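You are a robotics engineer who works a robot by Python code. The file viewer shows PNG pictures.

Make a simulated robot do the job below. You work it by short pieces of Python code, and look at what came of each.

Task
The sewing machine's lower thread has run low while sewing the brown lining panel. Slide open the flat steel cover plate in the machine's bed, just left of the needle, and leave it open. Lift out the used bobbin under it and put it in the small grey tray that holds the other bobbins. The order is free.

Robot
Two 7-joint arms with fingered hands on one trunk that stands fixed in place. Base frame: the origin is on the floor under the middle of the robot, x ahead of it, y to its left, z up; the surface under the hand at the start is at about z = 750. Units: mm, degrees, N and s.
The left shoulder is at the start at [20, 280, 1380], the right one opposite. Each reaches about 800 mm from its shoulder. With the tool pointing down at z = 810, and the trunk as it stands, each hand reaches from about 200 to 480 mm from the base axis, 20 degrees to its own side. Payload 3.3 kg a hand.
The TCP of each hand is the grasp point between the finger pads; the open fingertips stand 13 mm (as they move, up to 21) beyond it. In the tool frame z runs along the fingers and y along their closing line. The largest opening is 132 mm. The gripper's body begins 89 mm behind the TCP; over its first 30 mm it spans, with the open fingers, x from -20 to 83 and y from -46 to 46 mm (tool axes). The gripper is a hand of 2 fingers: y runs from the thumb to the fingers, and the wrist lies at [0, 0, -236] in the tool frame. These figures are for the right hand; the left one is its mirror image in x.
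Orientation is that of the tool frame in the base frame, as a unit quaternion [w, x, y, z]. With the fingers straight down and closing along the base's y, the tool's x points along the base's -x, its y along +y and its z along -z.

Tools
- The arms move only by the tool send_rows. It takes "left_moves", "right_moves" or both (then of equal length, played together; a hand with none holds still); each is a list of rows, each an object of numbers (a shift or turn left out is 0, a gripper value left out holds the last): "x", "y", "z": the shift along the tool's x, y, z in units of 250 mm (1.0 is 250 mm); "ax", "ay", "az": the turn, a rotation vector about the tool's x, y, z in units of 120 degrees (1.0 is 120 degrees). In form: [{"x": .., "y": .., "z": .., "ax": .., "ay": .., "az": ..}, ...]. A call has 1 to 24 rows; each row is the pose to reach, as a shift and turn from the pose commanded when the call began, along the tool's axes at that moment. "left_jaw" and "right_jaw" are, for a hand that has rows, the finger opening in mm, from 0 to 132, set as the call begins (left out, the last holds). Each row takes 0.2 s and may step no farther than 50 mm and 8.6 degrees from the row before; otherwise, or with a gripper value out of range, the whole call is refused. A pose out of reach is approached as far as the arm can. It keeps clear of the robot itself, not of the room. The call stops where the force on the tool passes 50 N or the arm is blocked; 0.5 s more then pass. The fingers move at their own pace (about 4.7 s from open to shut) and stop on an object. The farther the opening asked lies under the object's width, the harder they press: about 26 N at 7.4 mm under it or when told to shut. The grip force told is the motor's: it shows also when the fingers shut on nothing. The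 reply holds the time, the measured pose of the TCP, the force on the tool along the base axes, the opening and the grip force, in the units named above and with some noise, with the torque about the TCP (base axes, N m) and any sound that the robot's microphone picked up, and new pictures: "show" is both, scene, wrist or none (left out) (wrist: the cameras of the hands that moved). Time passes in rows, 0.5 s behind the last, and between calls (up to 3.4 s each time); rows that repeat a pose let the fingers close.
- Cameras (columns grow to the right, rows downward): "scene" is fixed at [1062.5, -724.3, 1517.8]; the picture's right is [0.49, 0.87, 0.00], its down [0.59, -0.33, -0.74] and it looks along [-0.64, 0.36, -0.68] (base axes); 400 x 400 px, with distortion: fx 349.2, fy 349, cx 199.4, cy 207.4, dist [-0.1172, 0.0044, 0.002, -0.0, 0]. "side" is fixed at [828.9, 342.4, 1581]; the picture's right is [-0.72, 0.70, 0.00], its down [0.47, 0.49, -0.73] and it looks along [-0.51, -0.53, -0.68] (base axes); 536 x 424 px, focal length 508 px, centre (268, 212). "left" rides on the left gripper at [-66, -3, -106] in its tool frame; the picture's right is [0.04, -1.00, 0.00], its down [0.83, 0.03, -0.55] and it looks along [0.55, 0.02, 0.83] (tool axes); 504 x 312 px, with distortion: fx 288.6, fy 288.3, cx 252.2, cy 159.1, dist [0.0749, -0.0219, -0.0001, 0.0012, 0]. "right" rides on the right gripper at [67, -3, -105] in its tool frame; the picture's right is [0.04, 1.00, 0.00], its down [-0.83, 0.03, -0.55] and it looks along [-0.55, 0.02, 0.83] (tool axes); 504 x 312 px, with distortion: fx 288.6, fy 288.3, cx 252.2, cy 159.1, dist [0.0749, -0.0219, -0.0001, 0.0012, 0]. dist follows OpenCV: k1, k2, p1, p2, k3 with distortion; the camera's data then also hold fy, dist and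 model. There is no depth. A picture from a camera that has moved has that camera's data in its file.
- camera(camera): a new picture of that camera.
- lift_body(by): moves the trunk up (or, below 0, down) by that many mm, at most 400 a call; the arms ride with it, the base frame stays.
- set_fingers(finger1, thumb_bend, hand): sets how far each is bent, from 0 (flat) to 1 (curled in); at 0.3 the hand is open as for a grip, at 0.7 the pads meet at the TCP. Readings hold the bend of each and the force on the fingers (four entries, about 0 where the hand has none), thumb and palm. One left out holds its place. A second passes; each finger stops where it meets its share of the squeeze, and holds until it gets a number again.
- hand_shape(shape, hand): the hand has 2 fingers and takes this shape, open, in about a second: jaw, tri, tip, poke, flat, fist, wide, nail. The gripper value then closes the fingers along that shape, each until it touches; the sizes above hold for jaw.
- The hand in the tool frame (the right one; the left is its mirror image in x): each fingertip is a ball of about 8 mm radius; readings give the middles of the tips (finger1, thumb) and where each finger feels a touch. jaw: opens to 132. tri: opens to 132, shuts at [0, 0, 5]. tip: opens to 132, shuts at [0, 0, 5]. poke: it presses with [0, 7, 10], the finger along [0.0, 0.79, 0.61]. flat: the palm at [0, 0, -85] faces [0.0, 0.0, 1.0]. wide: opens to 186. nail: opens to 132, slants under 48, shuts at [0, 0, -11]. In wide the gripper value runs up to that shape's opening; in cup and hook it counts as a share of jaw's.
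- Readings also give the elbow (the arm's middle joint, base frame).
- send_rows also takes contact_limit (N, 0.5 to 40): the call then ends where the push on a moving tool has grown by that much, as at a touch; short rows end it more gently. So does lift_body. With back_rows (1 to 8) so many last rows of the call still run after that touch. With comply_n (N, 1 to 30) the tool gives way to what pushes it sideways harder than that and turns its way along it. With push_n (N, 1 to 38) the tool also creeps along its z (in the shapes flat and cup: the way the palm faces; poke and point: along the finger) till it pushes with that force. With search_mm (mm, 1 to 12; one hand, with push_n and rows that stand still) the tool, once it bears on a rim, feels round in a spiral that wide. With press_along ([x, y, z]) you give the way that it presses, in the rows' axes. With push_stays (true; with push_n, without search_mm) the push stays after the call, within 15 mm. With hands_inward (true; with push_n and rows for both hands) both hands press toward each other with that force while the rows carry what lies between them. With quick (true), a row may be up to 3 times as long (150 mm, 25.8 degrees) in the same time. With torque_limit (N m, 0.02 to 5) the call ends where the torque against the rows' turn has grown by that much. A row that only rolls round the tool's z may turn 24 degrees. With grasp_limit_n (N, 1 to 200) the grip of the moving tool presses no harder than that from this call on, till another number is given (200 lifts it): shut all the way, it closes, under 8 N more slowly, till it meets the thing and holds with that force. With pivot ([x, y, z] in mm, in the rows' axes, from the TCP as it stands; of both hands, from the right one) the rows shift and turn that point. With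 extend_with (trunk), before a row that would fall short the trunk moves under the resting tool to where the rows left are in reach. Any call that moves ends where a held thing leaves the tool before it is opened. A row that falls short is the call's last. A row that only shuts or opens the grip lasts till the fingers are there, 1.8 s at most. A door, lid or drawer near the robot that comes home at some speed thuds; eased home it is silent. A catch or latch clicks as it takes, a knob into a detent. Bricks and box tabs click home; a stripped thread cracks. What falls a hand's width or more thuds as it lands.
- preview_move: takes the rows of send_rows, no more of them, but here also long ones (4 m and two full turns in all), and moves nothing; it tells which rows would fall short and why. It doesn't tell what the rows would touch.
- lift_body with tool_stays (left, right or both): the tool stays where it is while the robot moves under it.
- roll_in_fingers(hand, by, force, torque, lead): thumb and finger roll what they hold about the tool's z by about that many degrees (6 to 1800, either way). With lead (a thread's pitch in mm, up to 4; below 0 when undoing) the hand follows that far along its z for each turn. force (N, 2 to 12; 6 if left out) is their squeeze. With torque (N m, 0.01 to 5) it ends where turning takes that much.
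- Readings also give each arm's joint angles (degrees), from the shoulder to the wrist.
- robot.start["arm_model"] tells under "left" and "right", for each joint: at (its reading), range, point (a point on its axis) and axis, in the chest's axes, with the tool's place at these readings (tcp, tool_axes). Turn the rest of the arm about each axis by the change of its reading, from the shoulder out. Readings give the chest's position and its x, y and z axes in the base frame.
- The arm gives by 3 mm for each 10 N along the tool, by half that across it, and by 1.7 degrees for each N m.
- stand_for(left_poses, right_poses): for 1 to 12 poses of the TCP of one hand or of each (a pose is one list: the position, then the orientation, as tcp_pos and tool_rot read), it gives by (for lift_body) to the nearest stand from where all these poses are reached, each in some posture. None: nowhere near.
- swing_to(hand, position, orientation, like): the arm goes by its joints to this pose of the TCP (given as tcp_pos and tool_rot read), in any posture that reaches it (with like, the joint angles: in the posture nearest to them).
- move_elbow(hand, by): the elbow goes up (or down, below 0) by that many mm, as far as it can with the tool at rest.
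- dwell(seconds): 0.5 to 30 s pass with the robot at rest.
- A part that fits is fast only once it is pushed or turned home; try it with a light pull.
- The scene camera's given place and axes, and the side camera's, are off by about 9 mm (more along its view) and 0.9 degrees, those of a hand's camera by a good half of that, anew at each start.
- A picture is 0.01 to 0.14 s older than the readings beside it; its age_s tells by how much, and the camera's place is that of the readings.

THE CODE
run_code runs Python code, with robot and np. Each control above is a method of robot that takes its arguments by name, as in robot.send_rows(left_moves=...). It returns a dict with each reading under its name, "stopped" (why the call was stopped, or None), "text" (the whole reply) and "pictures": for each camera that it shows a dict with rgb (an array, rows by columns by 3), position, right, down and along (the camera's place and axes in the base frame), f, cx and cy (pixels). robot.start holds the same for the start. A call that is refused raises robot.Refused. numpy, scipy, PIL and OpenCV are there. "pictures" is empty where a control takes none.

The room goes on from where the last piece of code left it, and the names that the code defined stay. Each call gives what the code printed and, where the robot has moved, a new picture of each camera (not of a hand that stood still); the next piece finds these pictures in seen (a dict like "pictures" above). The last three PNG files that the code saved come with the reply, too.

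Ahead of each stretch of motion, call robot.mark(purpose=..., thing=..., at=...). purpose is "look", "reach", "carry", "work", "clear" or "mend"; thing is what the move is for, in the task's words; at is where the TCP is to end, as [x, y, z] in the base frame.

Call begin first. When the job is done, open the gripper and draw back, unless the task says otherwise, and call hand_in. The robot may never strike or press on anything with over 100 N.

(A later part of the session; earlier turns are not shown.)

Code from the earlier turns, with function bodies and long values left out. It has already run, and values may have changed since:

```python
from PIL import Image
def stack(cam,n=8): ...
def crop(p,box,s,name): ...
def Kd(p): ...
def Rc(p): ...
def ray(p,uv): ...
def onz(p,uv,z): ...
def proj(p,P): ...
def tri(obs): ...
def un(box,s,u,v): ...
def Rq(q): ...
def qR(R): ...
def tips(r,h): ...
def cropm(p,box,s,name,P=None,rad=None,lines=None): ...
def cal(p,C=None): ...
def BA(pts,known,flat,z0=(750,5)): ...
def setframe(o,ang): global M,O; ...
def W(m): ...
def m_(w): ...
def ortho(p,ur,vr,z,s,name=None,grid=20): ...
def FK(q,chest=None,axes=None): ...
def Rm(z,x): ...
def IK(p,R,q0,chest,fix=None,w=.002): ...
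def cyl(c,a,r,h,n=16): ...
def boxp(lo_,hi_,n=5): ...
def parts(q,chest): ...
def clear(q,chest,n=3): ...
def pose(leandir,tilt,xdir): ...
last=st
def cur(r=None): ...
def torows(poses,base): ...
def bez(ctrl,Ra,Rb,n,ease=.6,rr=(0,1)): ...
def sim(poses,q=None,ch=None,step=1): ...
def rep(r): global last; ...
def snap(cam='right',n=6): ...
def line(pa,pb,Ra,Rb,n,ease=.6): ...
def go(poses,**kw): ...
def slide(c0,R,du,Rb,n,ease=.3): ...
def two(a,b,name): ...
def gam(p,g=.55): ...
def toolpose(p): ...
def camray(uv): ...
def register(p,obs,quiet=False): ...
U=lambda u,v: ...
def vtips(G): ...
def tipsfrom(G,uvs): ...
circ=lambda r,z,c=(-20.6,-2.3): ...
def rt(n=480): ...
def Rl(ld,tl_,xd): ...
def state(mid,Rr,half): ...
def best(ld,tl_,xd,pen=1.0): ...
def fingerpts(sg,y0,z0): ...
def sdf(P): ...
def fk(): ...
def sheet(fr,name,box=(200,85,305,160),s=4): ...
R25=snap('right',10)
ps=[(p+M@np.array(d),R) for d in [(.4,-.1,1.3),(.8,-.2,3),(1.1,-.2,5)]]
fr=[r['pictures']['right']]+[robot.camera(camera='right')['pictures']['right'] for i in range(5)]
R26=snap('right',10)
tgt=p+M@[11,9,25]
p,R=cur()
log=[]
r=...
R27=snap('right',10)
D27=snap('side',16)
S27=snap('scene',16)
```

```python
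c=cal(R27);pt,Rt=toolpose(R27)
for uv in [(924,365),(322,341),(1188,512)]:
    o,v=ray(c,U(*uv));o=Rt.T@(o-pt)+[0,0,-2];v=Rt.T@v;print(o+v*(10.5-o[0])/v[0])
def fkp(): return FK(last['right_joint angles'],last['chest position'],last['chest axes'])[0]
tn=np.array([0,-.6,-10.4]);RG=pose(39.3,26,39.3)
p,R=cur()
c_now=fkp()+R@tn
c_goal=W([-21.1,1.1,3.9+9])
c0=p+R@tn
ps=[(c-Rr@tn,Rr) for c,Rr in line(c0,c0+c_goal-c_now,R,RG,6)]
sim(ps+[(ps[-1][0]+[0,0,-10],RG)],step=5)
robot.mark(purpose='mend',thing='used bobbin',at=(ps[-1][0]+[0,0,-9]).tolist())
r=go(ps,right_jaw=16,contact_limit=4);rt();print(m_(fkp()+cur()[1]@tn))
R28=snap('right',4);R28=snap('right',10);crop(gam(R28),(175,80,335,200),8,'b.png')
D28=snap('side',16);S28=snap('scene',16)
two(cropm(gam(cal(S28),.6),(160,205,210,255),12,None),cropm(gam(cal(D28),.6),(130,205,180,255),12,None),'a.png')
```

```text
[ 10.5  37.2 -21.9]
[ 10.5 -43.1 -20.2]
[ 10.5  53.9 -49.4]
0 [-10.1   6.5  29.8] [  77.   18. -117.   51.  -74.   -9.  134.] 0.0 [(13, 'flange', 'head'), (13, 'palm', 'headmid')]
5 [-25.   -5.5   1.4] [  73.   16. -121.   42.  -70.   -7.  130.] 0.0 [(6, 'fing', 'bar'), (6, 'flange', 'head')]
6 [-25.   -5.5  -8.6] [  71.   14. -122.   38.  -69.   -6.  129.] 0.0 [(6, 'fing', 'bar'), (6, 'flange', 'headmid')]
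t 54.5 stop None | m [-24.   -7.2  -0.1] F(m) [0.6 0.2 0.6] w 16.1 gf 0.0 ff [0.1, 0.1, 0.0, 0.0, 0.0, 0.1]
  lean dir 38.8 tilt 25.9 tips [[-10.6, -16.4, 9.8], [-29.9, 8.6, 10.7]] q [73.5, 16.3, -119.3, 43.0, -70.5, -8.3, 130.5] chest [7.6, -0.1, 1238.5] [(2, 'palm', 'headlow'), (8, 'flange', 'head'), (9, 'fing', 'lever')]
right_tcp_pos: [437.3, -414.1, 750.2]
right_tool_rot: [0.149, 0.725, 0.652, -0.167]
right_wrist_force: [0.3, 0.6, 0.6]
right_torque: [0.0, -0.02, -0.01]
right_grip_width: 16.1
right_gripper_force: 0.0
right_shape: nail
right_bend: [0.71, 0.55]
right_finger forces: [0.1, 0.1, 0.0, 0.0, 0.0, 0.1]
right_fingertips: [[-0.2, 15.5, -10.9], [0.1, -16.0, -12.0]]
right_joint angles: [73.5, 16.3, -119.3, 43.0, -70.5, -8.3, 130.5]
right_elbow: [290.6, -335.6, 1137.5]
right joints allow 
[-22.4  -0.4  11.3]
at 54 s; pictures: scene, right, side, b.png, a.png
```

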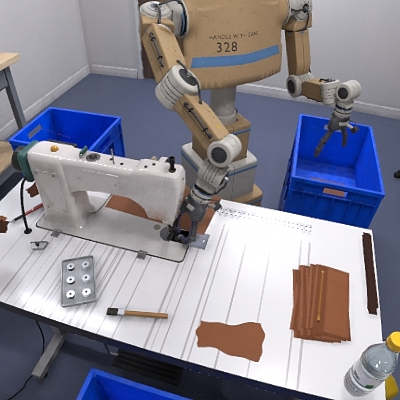

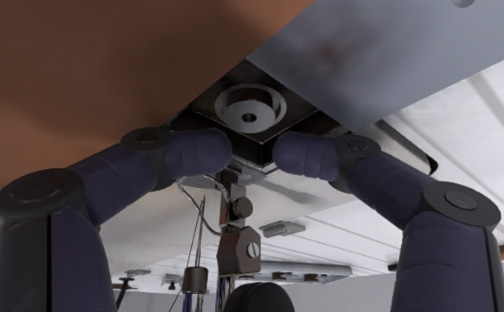

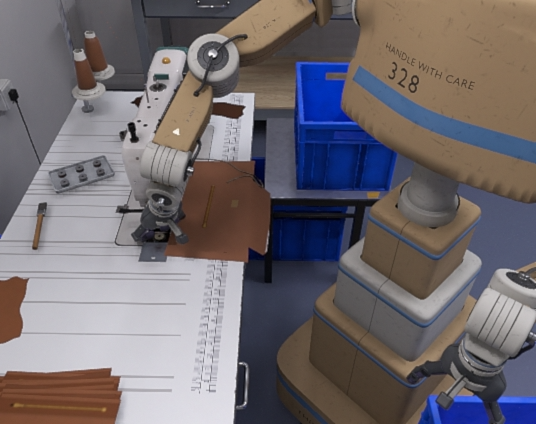

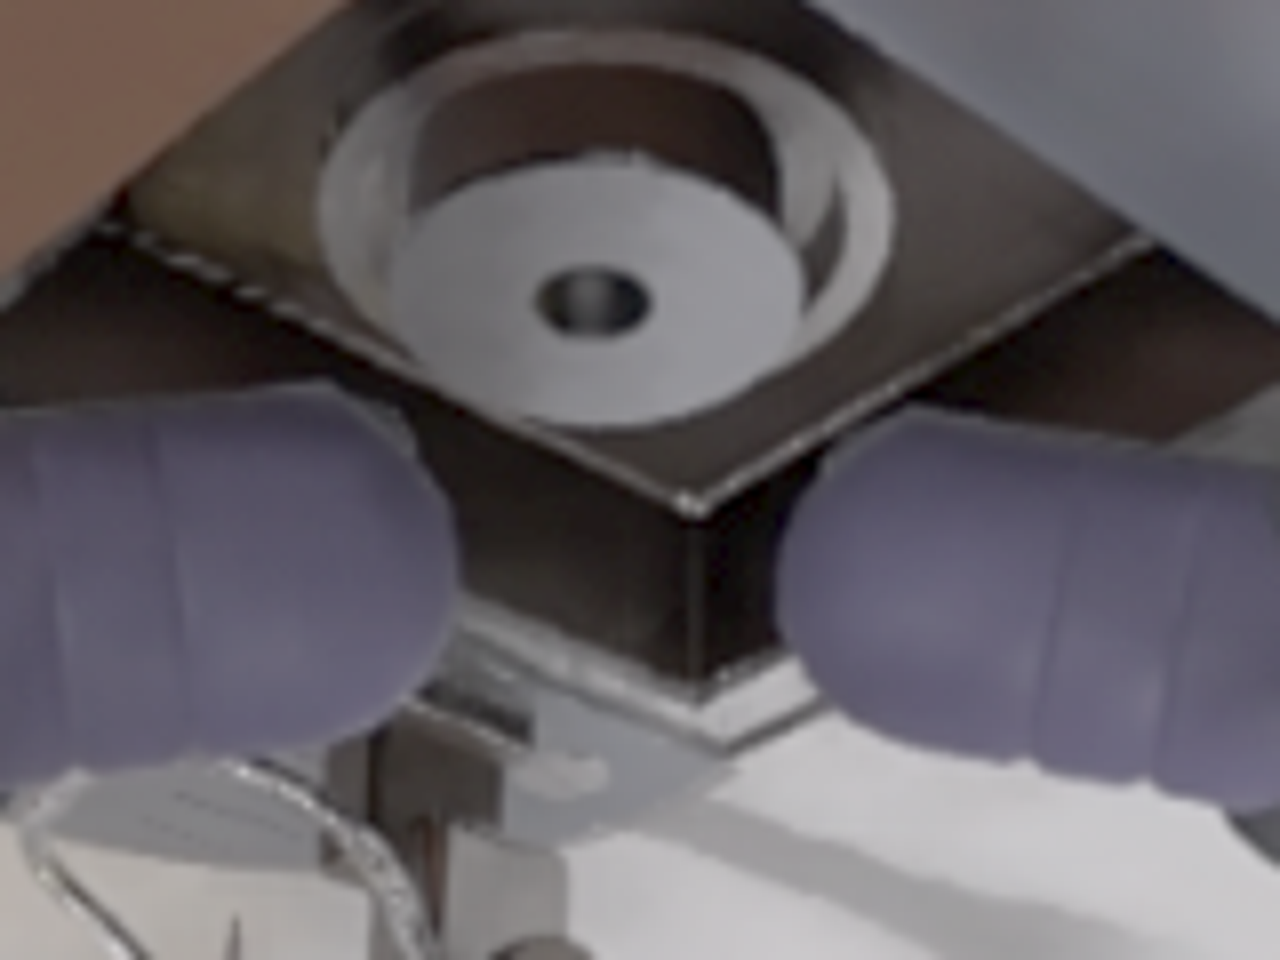

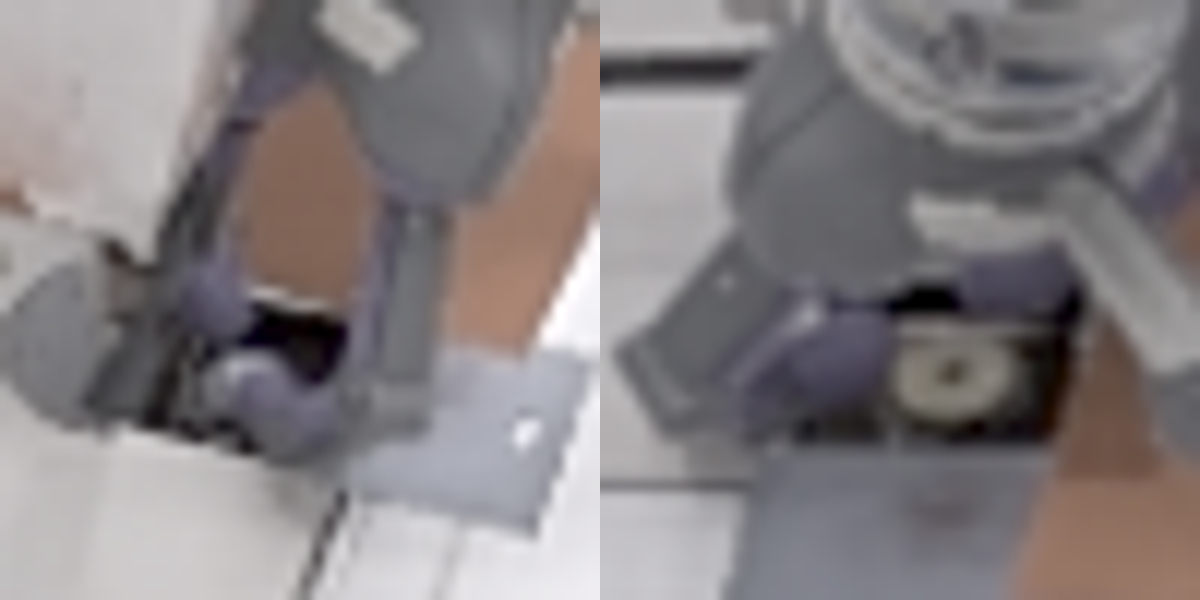

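```python
p,R=cur();ey=R[:,1].copy();ey[2]=0;eh=M@np.array([np.cos(np.radians(39)),np.sin(np.radians(39)),0])
ps=[(p+a*ey+h*eh+[0,0,z],R) for a,h,z in [(-.8,.7,-1),(-1.5,1.3,-2.5),(-1.5,1.3,-4.5),(-1.5,1.3,-6.3),(-1.5,1.3,-7.8),(-1.5,1.3,-9),(-1.5,1.3,-10)]]
robot.mark(purpose='mend',thing='used bobbin',at=ps[-1][0].tolist())
r=go(ps,right_jaw=19.5,contact_limit=6);rt()
def tm(): print('tipmid fk',m_(fkp()+cur()[1]@np.mean(last['right_fingertips'],0)))
tm()
R29=snap('right',4);R29=snap('right',10);crop(gam(R29),(175,80,335,200),8,'b.png')
```

```text
t 56.3 stop stopped in row 7 (right hand): the force on the tool changed by as much as was asked; the commanded pose now lies on the row's line, as far along as the tool got | m [-23.8  -4.1  -4.5] F(m) [ 0.6 -0.7  3.4] w 19.6 gf 0.0 ff [0.1, 0.0, 0.0, 0.0, 0.1, 0.0]
  lean dir 38.6 tilt 25.8 tips [[-8.8, -15.6, 4.9], [-31.8, 12.9, 6.0]] q [72.9, 15.7, -119.3, 41.9, -70.2, -8.2, 130.2] chest [7.4, 0.1, 1238.5] [(4, 'palm', 'headlow'), (10, 'flange', 'head'), (11, 'fing', 'bar')]
right_tcp_pos: [435.2, -411.8, 745.8]
right_tool_rot: [0.148, 0.725, 0.652, -0.167]
right_wrist_force: [0.9, -0.1, 3.4]
right_torque: [0.02, 0.11, -0.02]
right_grip_width: 19.6
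right_gripper_force: 0.0
right_shape: nail
right_bend: [0.7, 0.54]
right_finger forces: [0.1, 0.0, 0.0, 0.0, 0.1, 0.0]
right_fingertips: [[-0.1, 18.4, -10.4], [-0.5, -18.3, -11.3]]
right_joint angles: [72.9, 15.7, -119.3, 41.9, -70.2, -8.2, 130.2]
right_elbow: [291.9, -334.3, 1135.9]
right joints allow
tipmid fk [-21.2   0.6   8.6]
at 56 s; pictures: scene, right, side, b.png
```

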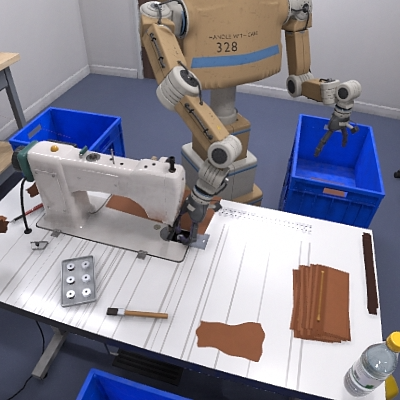

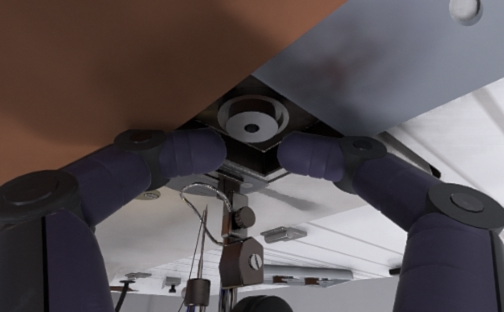

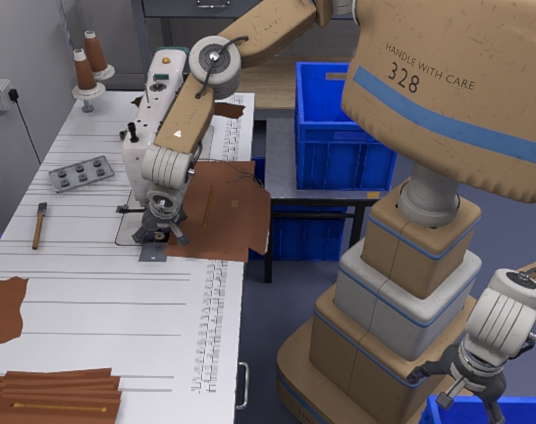

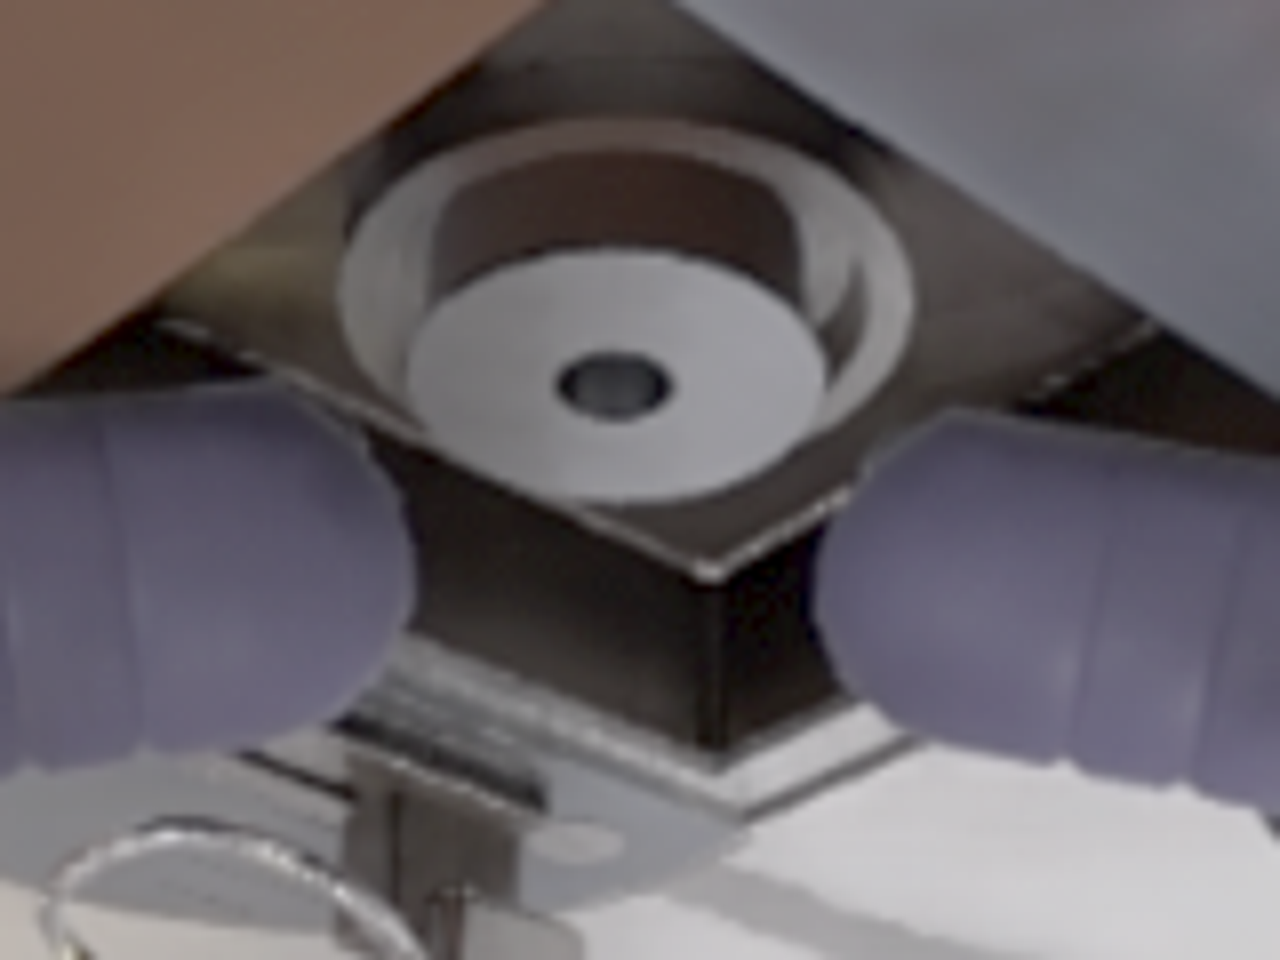

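```python
p,R=cur()
tgt=W([-14,3,24])
robot.mark(purpose='mend',thing='used bobbin',at=tgt.tolist())
r=go(bez([p,p+M@[2,2,14],tgt],R,R,5))
r=robot.hand_shape(shape='jaw',hand='right');rep(r)
p,R=cur()
for i in range(4):
    if abs(last['right_grip_width']-13)<2.5: break
    r=go([(p,R)],right_jaw=13)
rt();tm()
R30=snap('right',5);R30=snap('right',10);crop(gam(R30),(175,65,335,185),8,'b.png')
```

```text
t 57.9 stop None | m [-13.1   3.2  22.4] F(m) [ 0.6 -0.8 -0.3] w 19.4 gf 0.1 ff [0.0, 0.0, 0.0, 0.0, 0.0, 0.0]
  lean dir 39.2 tilt 25.8 tips [[1.9, -8.3, 31.8], [-21.1, 20.2, 32.8]] q [76.5, 17.5, -116.6, 49.4, -75.0, -10.6, 134.1] chest [7.6, -0.1, 1238.5] [(10, 'palm', 'headmid'), (13, 'fing', 'headlow'), (13, 'flange', 'head')]
t 58.8 stop None | m [-13.1   3.2  22.4] F(m) [-0.8  0.4 -0.2] w 125.2 gf 0.1 ff [0.0, 0.1, 0.1, 0.0, 0.1, 0.0]
  lean dir 38.9 tilt 25.8 tips [[30.4, -55.3, 17.4], [-60.4, 58.0, 17.4]] q [76.5, 17.4, -116.6, 49.3, -75.0, -10.6, 134.0] chest [7.5, -0.1, 1238.5] [(10, 'palm', 'headmid'), (13, 'fing', 'lever'), (14, 'flange', 'head')]
t 61.6 stop None | m [-13.    3.1  22.4] F(m) [0.9 0.1 0.4] w 14.2 gf 0.0 ff [0.0, 0.1, 0.0, 0.0, 0.1, 0.0]
  lean dir 38.9 tilt 25.8 tips [[-8.0, -5.3, 18.5], [-23.5, 13.2, 18.5]] q [76.5, 17.4, -116.6, 49.3, -75.0, -10.6, 134.0] chest [7.5, -0.1, 1238.5] [(10, 'palm', 'headmid'), (13, 'fing', 'lever'), (14, 'flange', 'head')]
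right_tcp_pos: [437.8, -399.1, 772.7]
right_tool_rot: [0.149, 0.725, 0.651, -0.166]
right_wrist_force: [0.6, 0.7, 0.4]
right_mean force: [-0.01, 0.02, -0.05]
right_torque: [-0.01, -0.02, -0.02]
right_grip_width: 14.2
right_gripper_force: 0.0
right_shape: jaw
right_bend: [0.7, 0.65]
right_finger forces: [0.0, 0.1, 0.0, 0.0, 0.1, 0.0]
right_fingertips: [[0.5, 9.7, 4.1], [0.1, -14.4, 4.3]]
right_joint angles: [76.5, 17.4, -116.6, 49.3, -75.0, -10.6, 134.0]
right_elbow: [296.2, -
tipmid fk [-17.6   6.6  20.8]
at 62 s; pictures: scene, right, side, b.png
```

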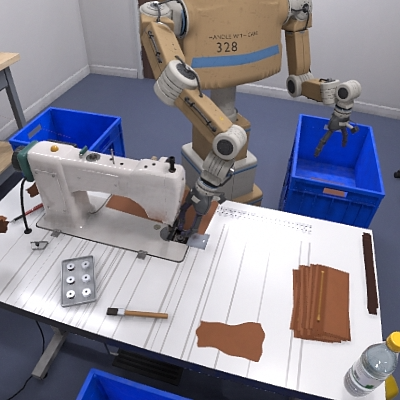

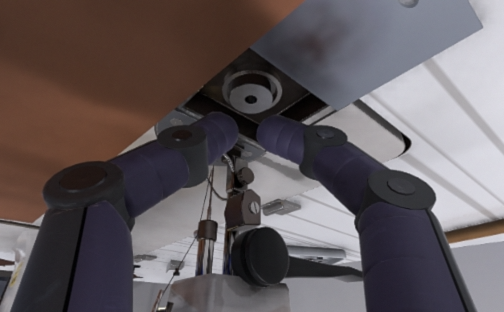

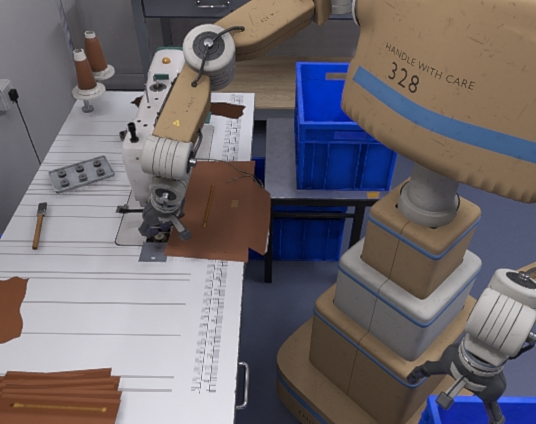

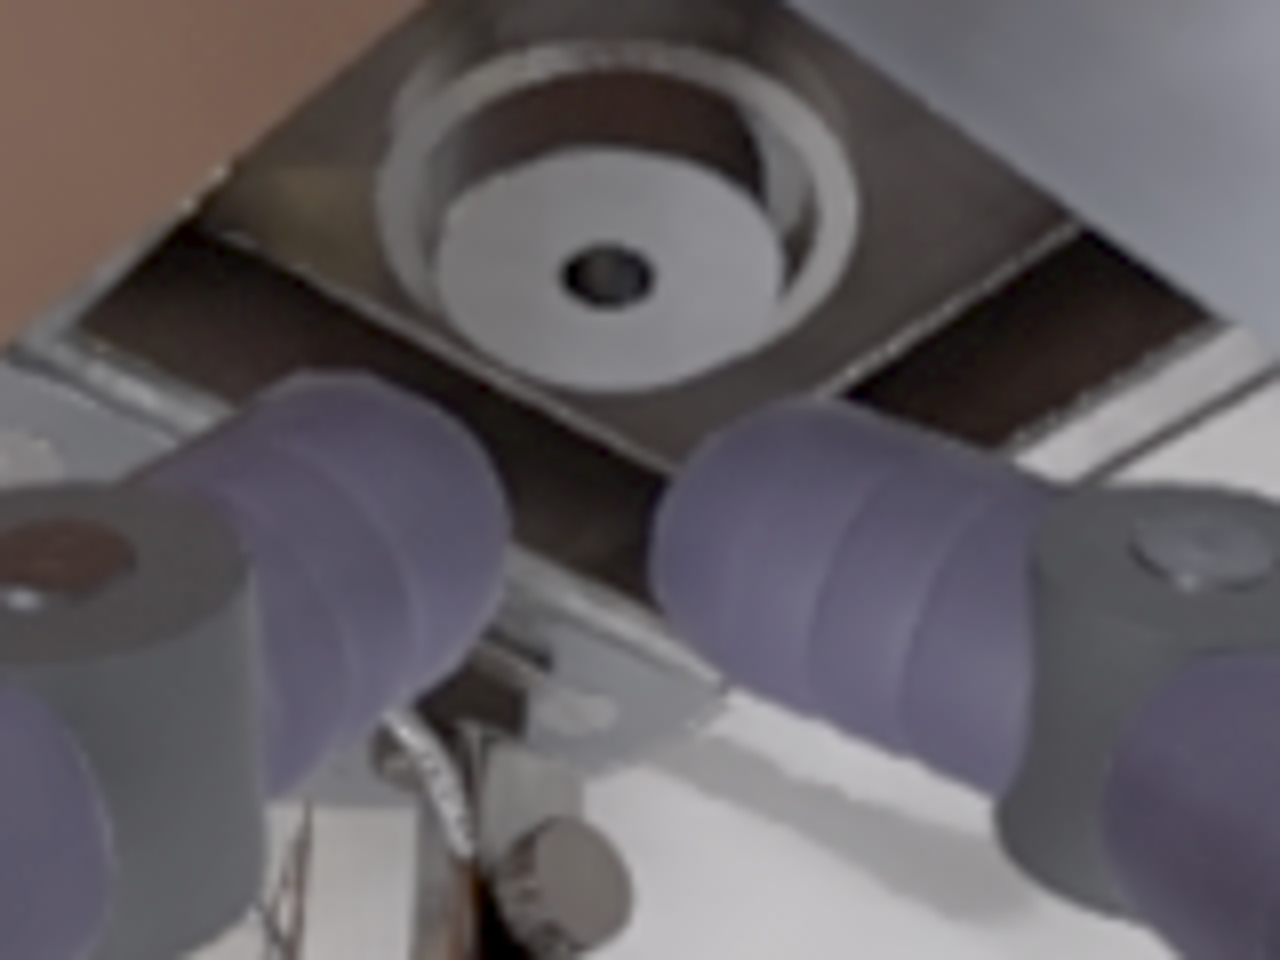

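```python
tj=np.array([0,-.3,4.6])
p,R=cur()
d=W([-21.1,1.1,7.5])-(fkp()+R@tj)
ps=bez([p,p+d+[0,0,6],p+d],R,R,6)
robot.mark(purpose='mend',thing='used bobbin',at=(ps[-1][0]+[0,0,-4]).tolist())
r=go(ps,right_jaw=17);rt();tm()
R31=snap('right',4);R31=snap('right',10);crop(gam(R31),(175,65,335,185),8,'b.png')
```

```text
t 63.2 stop None | m [-19.4  -1.3  11.5] F(m) [-0.3 -0.  -0.2] w 17.1 gf 0.0 ff [0.0, 0.0, 0.1, 0.1, 0.0, 0.1]
  lean dir 38.9 tilt 25.8 tips [[-11.6, -15.2, 8.0], [-31.4, 10.5, 7.4]] q [74.8, 16.8, -117.3, 45.9, -72.9, -10.0, 132.0] chest [7.5, -0.1, 1238.5] [(9, 'flange', 'head'), (9, 'palm', 'headlow'), (12, 'fing', 'lever')]
right_tcp_pos: [436.4, -406.7, 761.8]
right_tool_rot: [0.149, 0.725, 0.651, -0.166]
right_wrist_force: [-0.2, -0.2, -0.2]
right_torque: [0.0, 0.01, 0.01]
right_grip_width: 17.1
right_gripper_force: 0.0
right_shape: jaw
right_bend: [0.65, 0.64]
right_finger forces: [0.0, 0.0, 0.1, 0.1, 0.0, 0.1]
right_fingertips: [[-0.9, 15.7, 4.3], [0.0, -16.7, 4.5]]
right_joint angles: [74.8, 16.8, -117.3, 45.9, -72.9, -10.0, 132.0]
right_elbow: [293.1, -340.7, 1148.3]
right joints allow a t
tipmid fk [-21.1   0.4   9.1]
at 63 s; pictures: scene, right, side, b.png
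```

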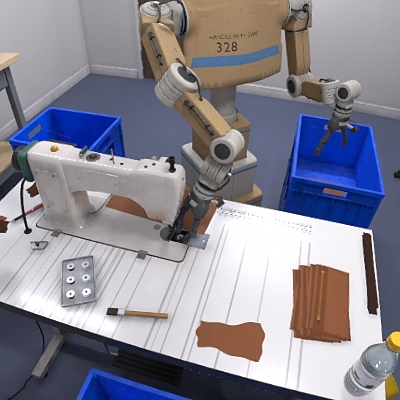

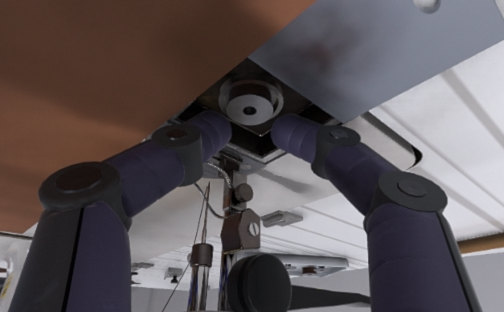

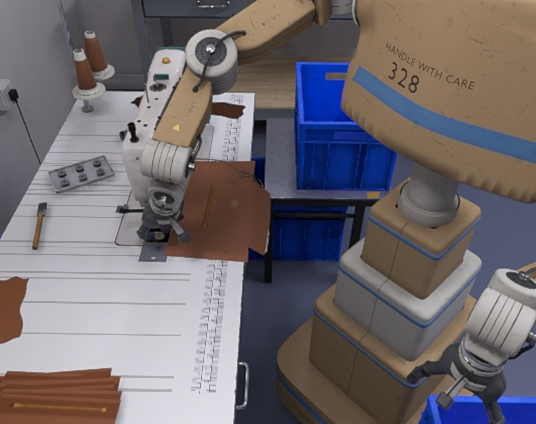

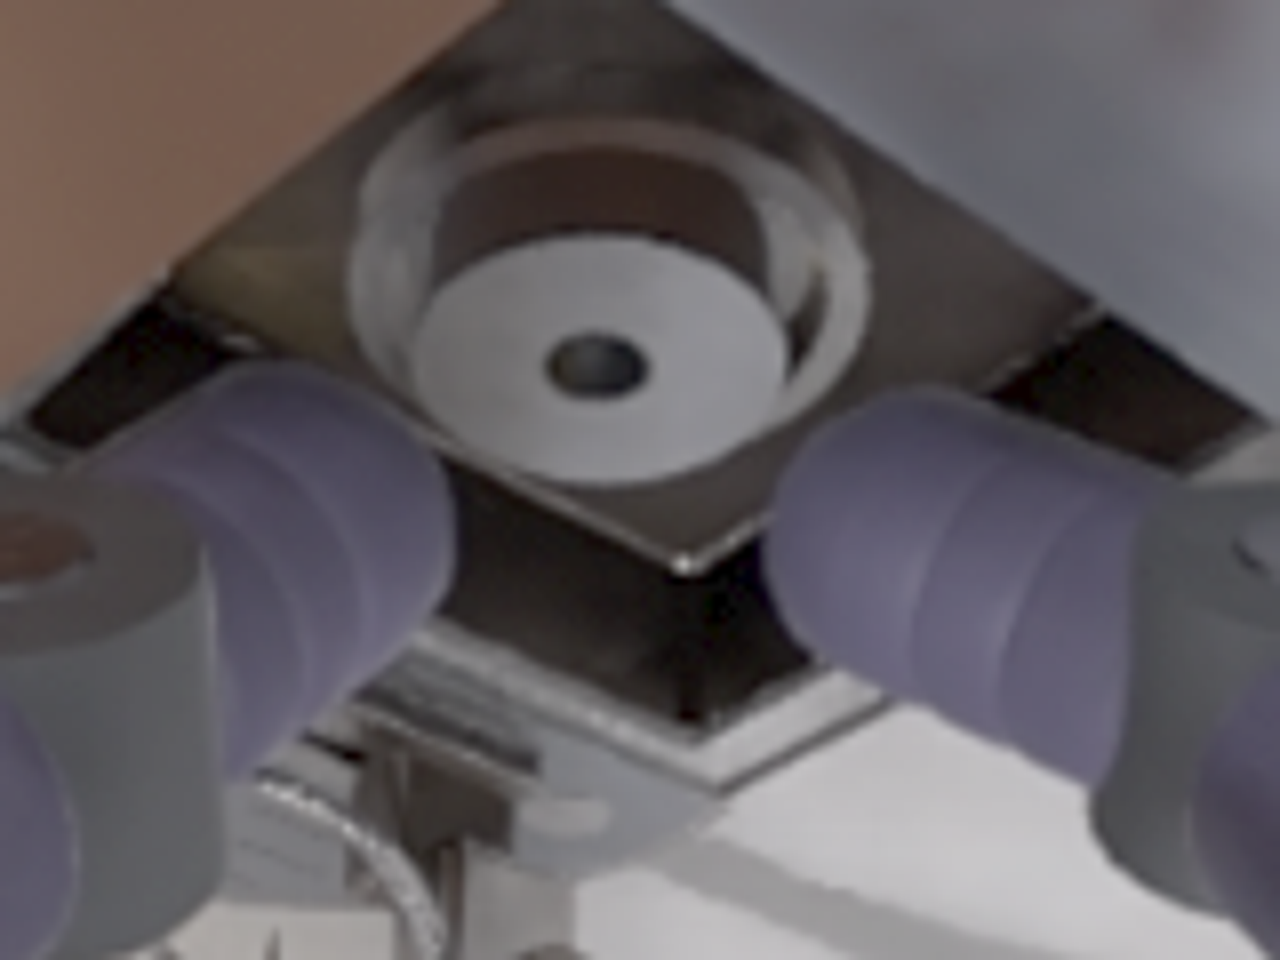

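```python
p,R=cur();ey=R[:,1].copy();ey[2]=0
ps=[(p+a*ey+[0,0,z],R) for a,z in [(-.3,-1.8),(-.5,-3.6),(-.5,-4.6)]]
robot.mark(purpose='mend',thing='used bobbin',at=ps[-1][0].tolist())
r=go(ps);tm()
R32=snap('right',2);R32=snap('right',6);crop(gam(R32),(175,65,335,185),8,'a.png')
p,R=cur()
r=go([(p,R)]*3,right_jaw=0,grasp_limit_n=3);rt();tm()
R33=snap('right',4);R33=snap('right',10);crop(gam(R33),(175,65,335,185),8,'b.png')
```

```text
t 64.5 stop None | m [-18.2  -1.9   6.6] F(m) [-0.2 -0.5  0.7] w 17.1 gf 0.0 ff [0.0, 0.0, 0.1, 0.0, 0.1, 0.1]
  lean dir 39.0 tilt 25.9 tips [[-10.5, -15.8, 3.1], [-30.3, 9.9, 2.6]] q [74.2, 16.4, -117.5, 45.0, -72.4, -9.9, 131.7] chest [7.5, -0.1, 1238.5] [(9, 'flange', 'head'), (9, 'palm', 'headlow'), (14, 'fing', 'lever')]
tipmid fk [-21.6   1.1   5. ]
t 65.8 stop None | m [-16.8  -0.5   8.2] F(m) [ 0.2 -0.6  2.9] w 2.0 gf 3.3 ff [4.2, 0.0, 0.1, 0.1, 3.3, 0.0]
  lean dir 39.0 tilt 25.9 tips [[-12.9, -9.0, 3.2], [-24.8, 6.4, 3.6]] q [74.3, 16.4, -117.4, 45.0, -72.5, -10.0, 131.7] chest [7.4, 0.1, 1238.5] [(10, 'flange', 'head'), (10, 'palm', 'headlow'), (14, 'fing', 'lever')]
right_tcp_pos: [437.6, -404.3, 758.5]
right_tool_rot: [0.15, 0.725, 0.651, -0.167]
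right_wrist_force: [0.6, -0.3, 2.9]
right_mean force: [0.33, -0.22, 1.86]
right_torque: [0.0, 0.0, 0.03]
right_grip_width: 2.0
right_gripper_force: 3.3
right_shape: jaw
right_bend: [0.69, 0.69]
right_finger forces: [4.2, 0.0, 0.1, 0.1, 3.3, 0.0]
right_fingertips: [[0.1, 9.1, 5.5], [0.3, -10.3, 5.0]]
right_touch: [[3.3, 8.2, 13.5], [2.3, -11.8, 14.5]]
right_joint angles: [74.3, 16.4, -117.4, 45.
tipmid fk [-20.8   0.8   5. ]
at 66 s; pictures: scene, right, side, a.png, b.png
```

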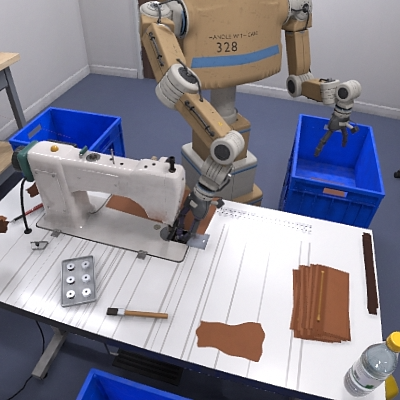

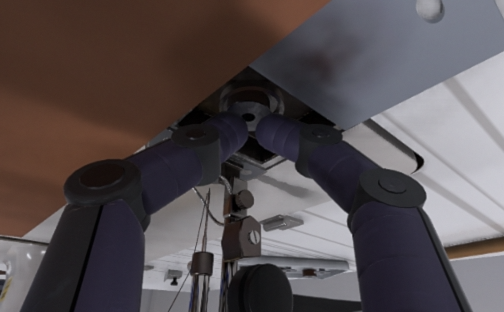

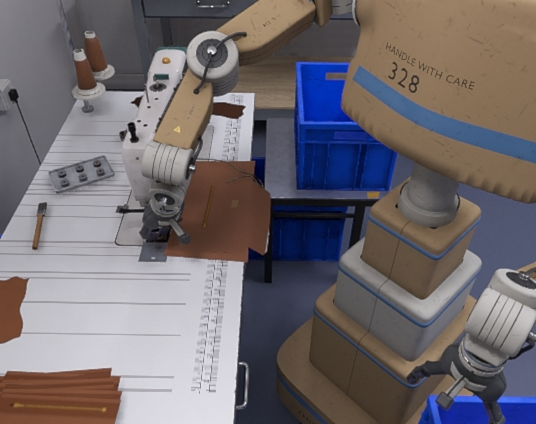

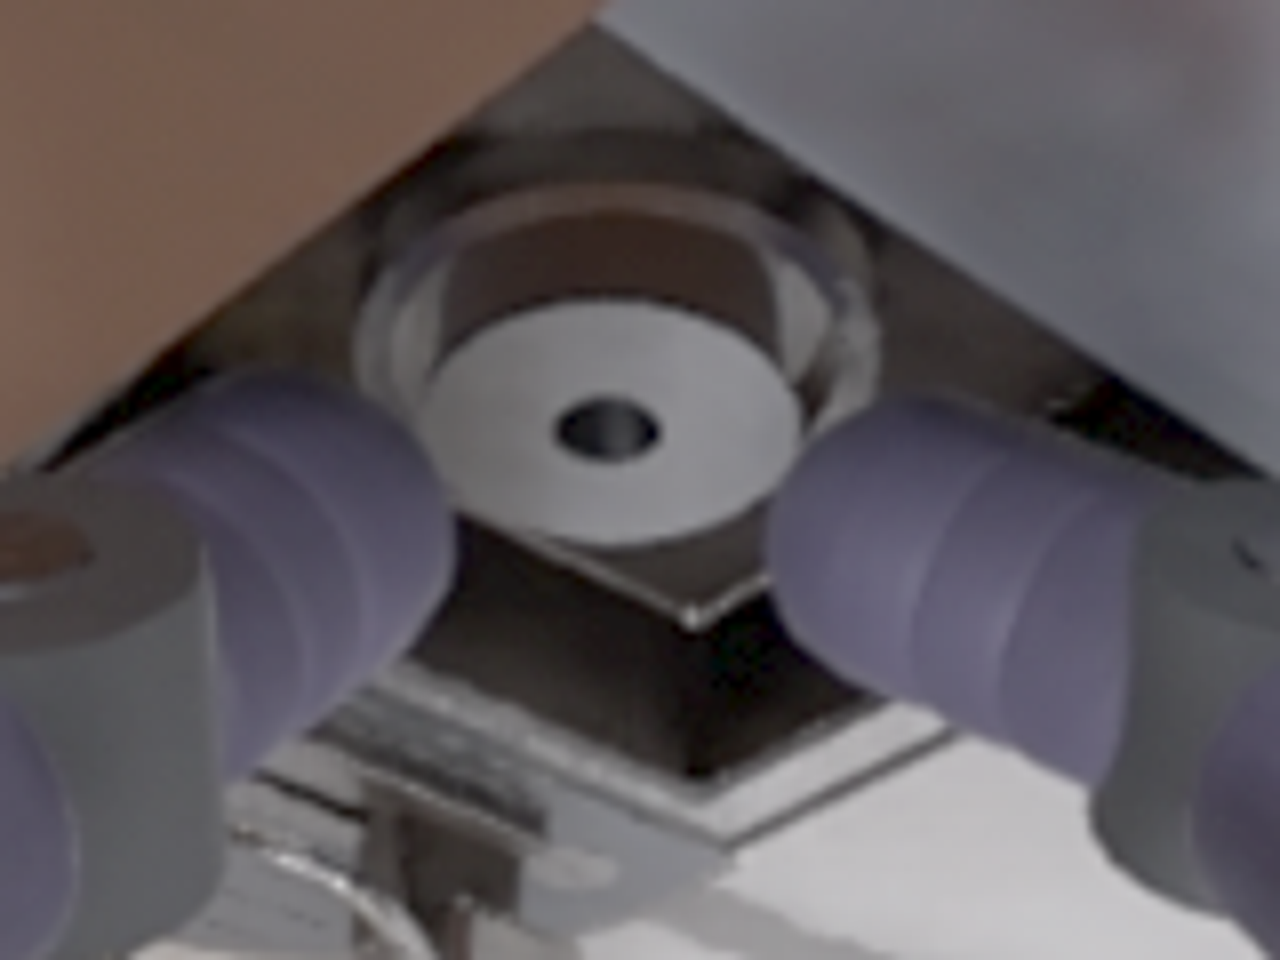

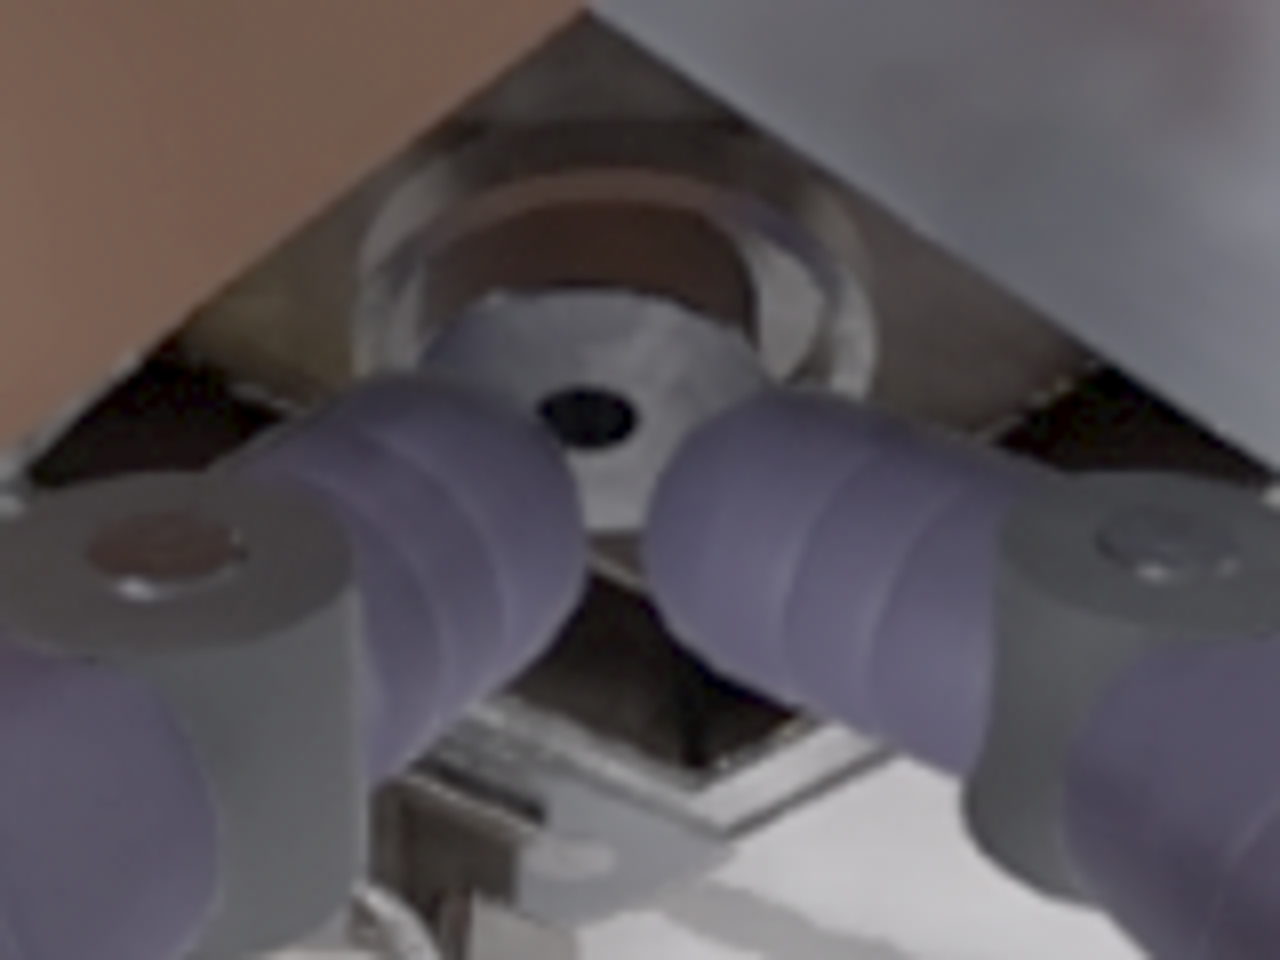

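```python
p,R=cur();ey=R[:,1].copy();ey[2]=0
robot.mark(purpose='carry',thing='used bobbin',at=W([-237,-215,14]).tolist())
ps=[(p+a*ey+[0,0,z],R) for a,z in [(.3,1),(.6,2.5),(.8,4.5),(.8,6.5)]]
r=go(ps,show='wrist');rt();tm()
fr=[r['pictures']['right']]+[robot.camera(camera='right')['pictures']['right'] for i in range(5)]
sheet(fr,'a.png',(200,75,305,150))
R34=snap('right',10);crop(gam(R34),(175,65,335,185),8,'b.png')
```

```text
t 67.0 stop None | m [-19.4  -1.9  13.2] F(m) [-0.4 -0.3  0.2] w 2.0 gf 3.1 ff [3.2, 0.0, 0.0, 0.1, 3.2, 0.0]
  lean dir 39.0 tilt 25.9 tips [[-15.5, -10.5, 8.2], [-27.4, 4.9, 8.6]] q [75.1, 17.3, -116.9, 46.8, -73.3, -10.4, 132.2] chest [7.5, -0.2, 1238.5] [(9, 'flange', 'head'), (9, 'palm', 'headlow'), (10, 'fing', 'lever')]
right_tcp_pos: [436.8, -407.2, 763.5]
right_tool_rot: [0.15, 0.725, 0.651, -0.167]
right_wrist_force: [-0.1, -0.5, 0.2]
right_torque: [0.01, 0.01, -0.01]
right_grip_width: 2.0
right_gripper_force: 3.1
right_shape: jaw
right_bend: [0.69, 0.69]
right_finger forces: [3.2, 0.0, 0.0, 0.1, 3.2, 0.0]
right_fingertips: [[0.1, 9.1, 5.5], [0.3, -10.3, 5.0]]
right_touch: [[2.7, 8.3, 13.6], [3.2, -10.7, 14.3]]
right_joint angles: [75.1, 17.3, -116.9, 46.8, -73.3, -10.4, 132.2]
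right_elbo
tipmid fk [-21.6   0.4  10.3]
at 67 s; pictures: scene, right, side, a.png, b.png
```

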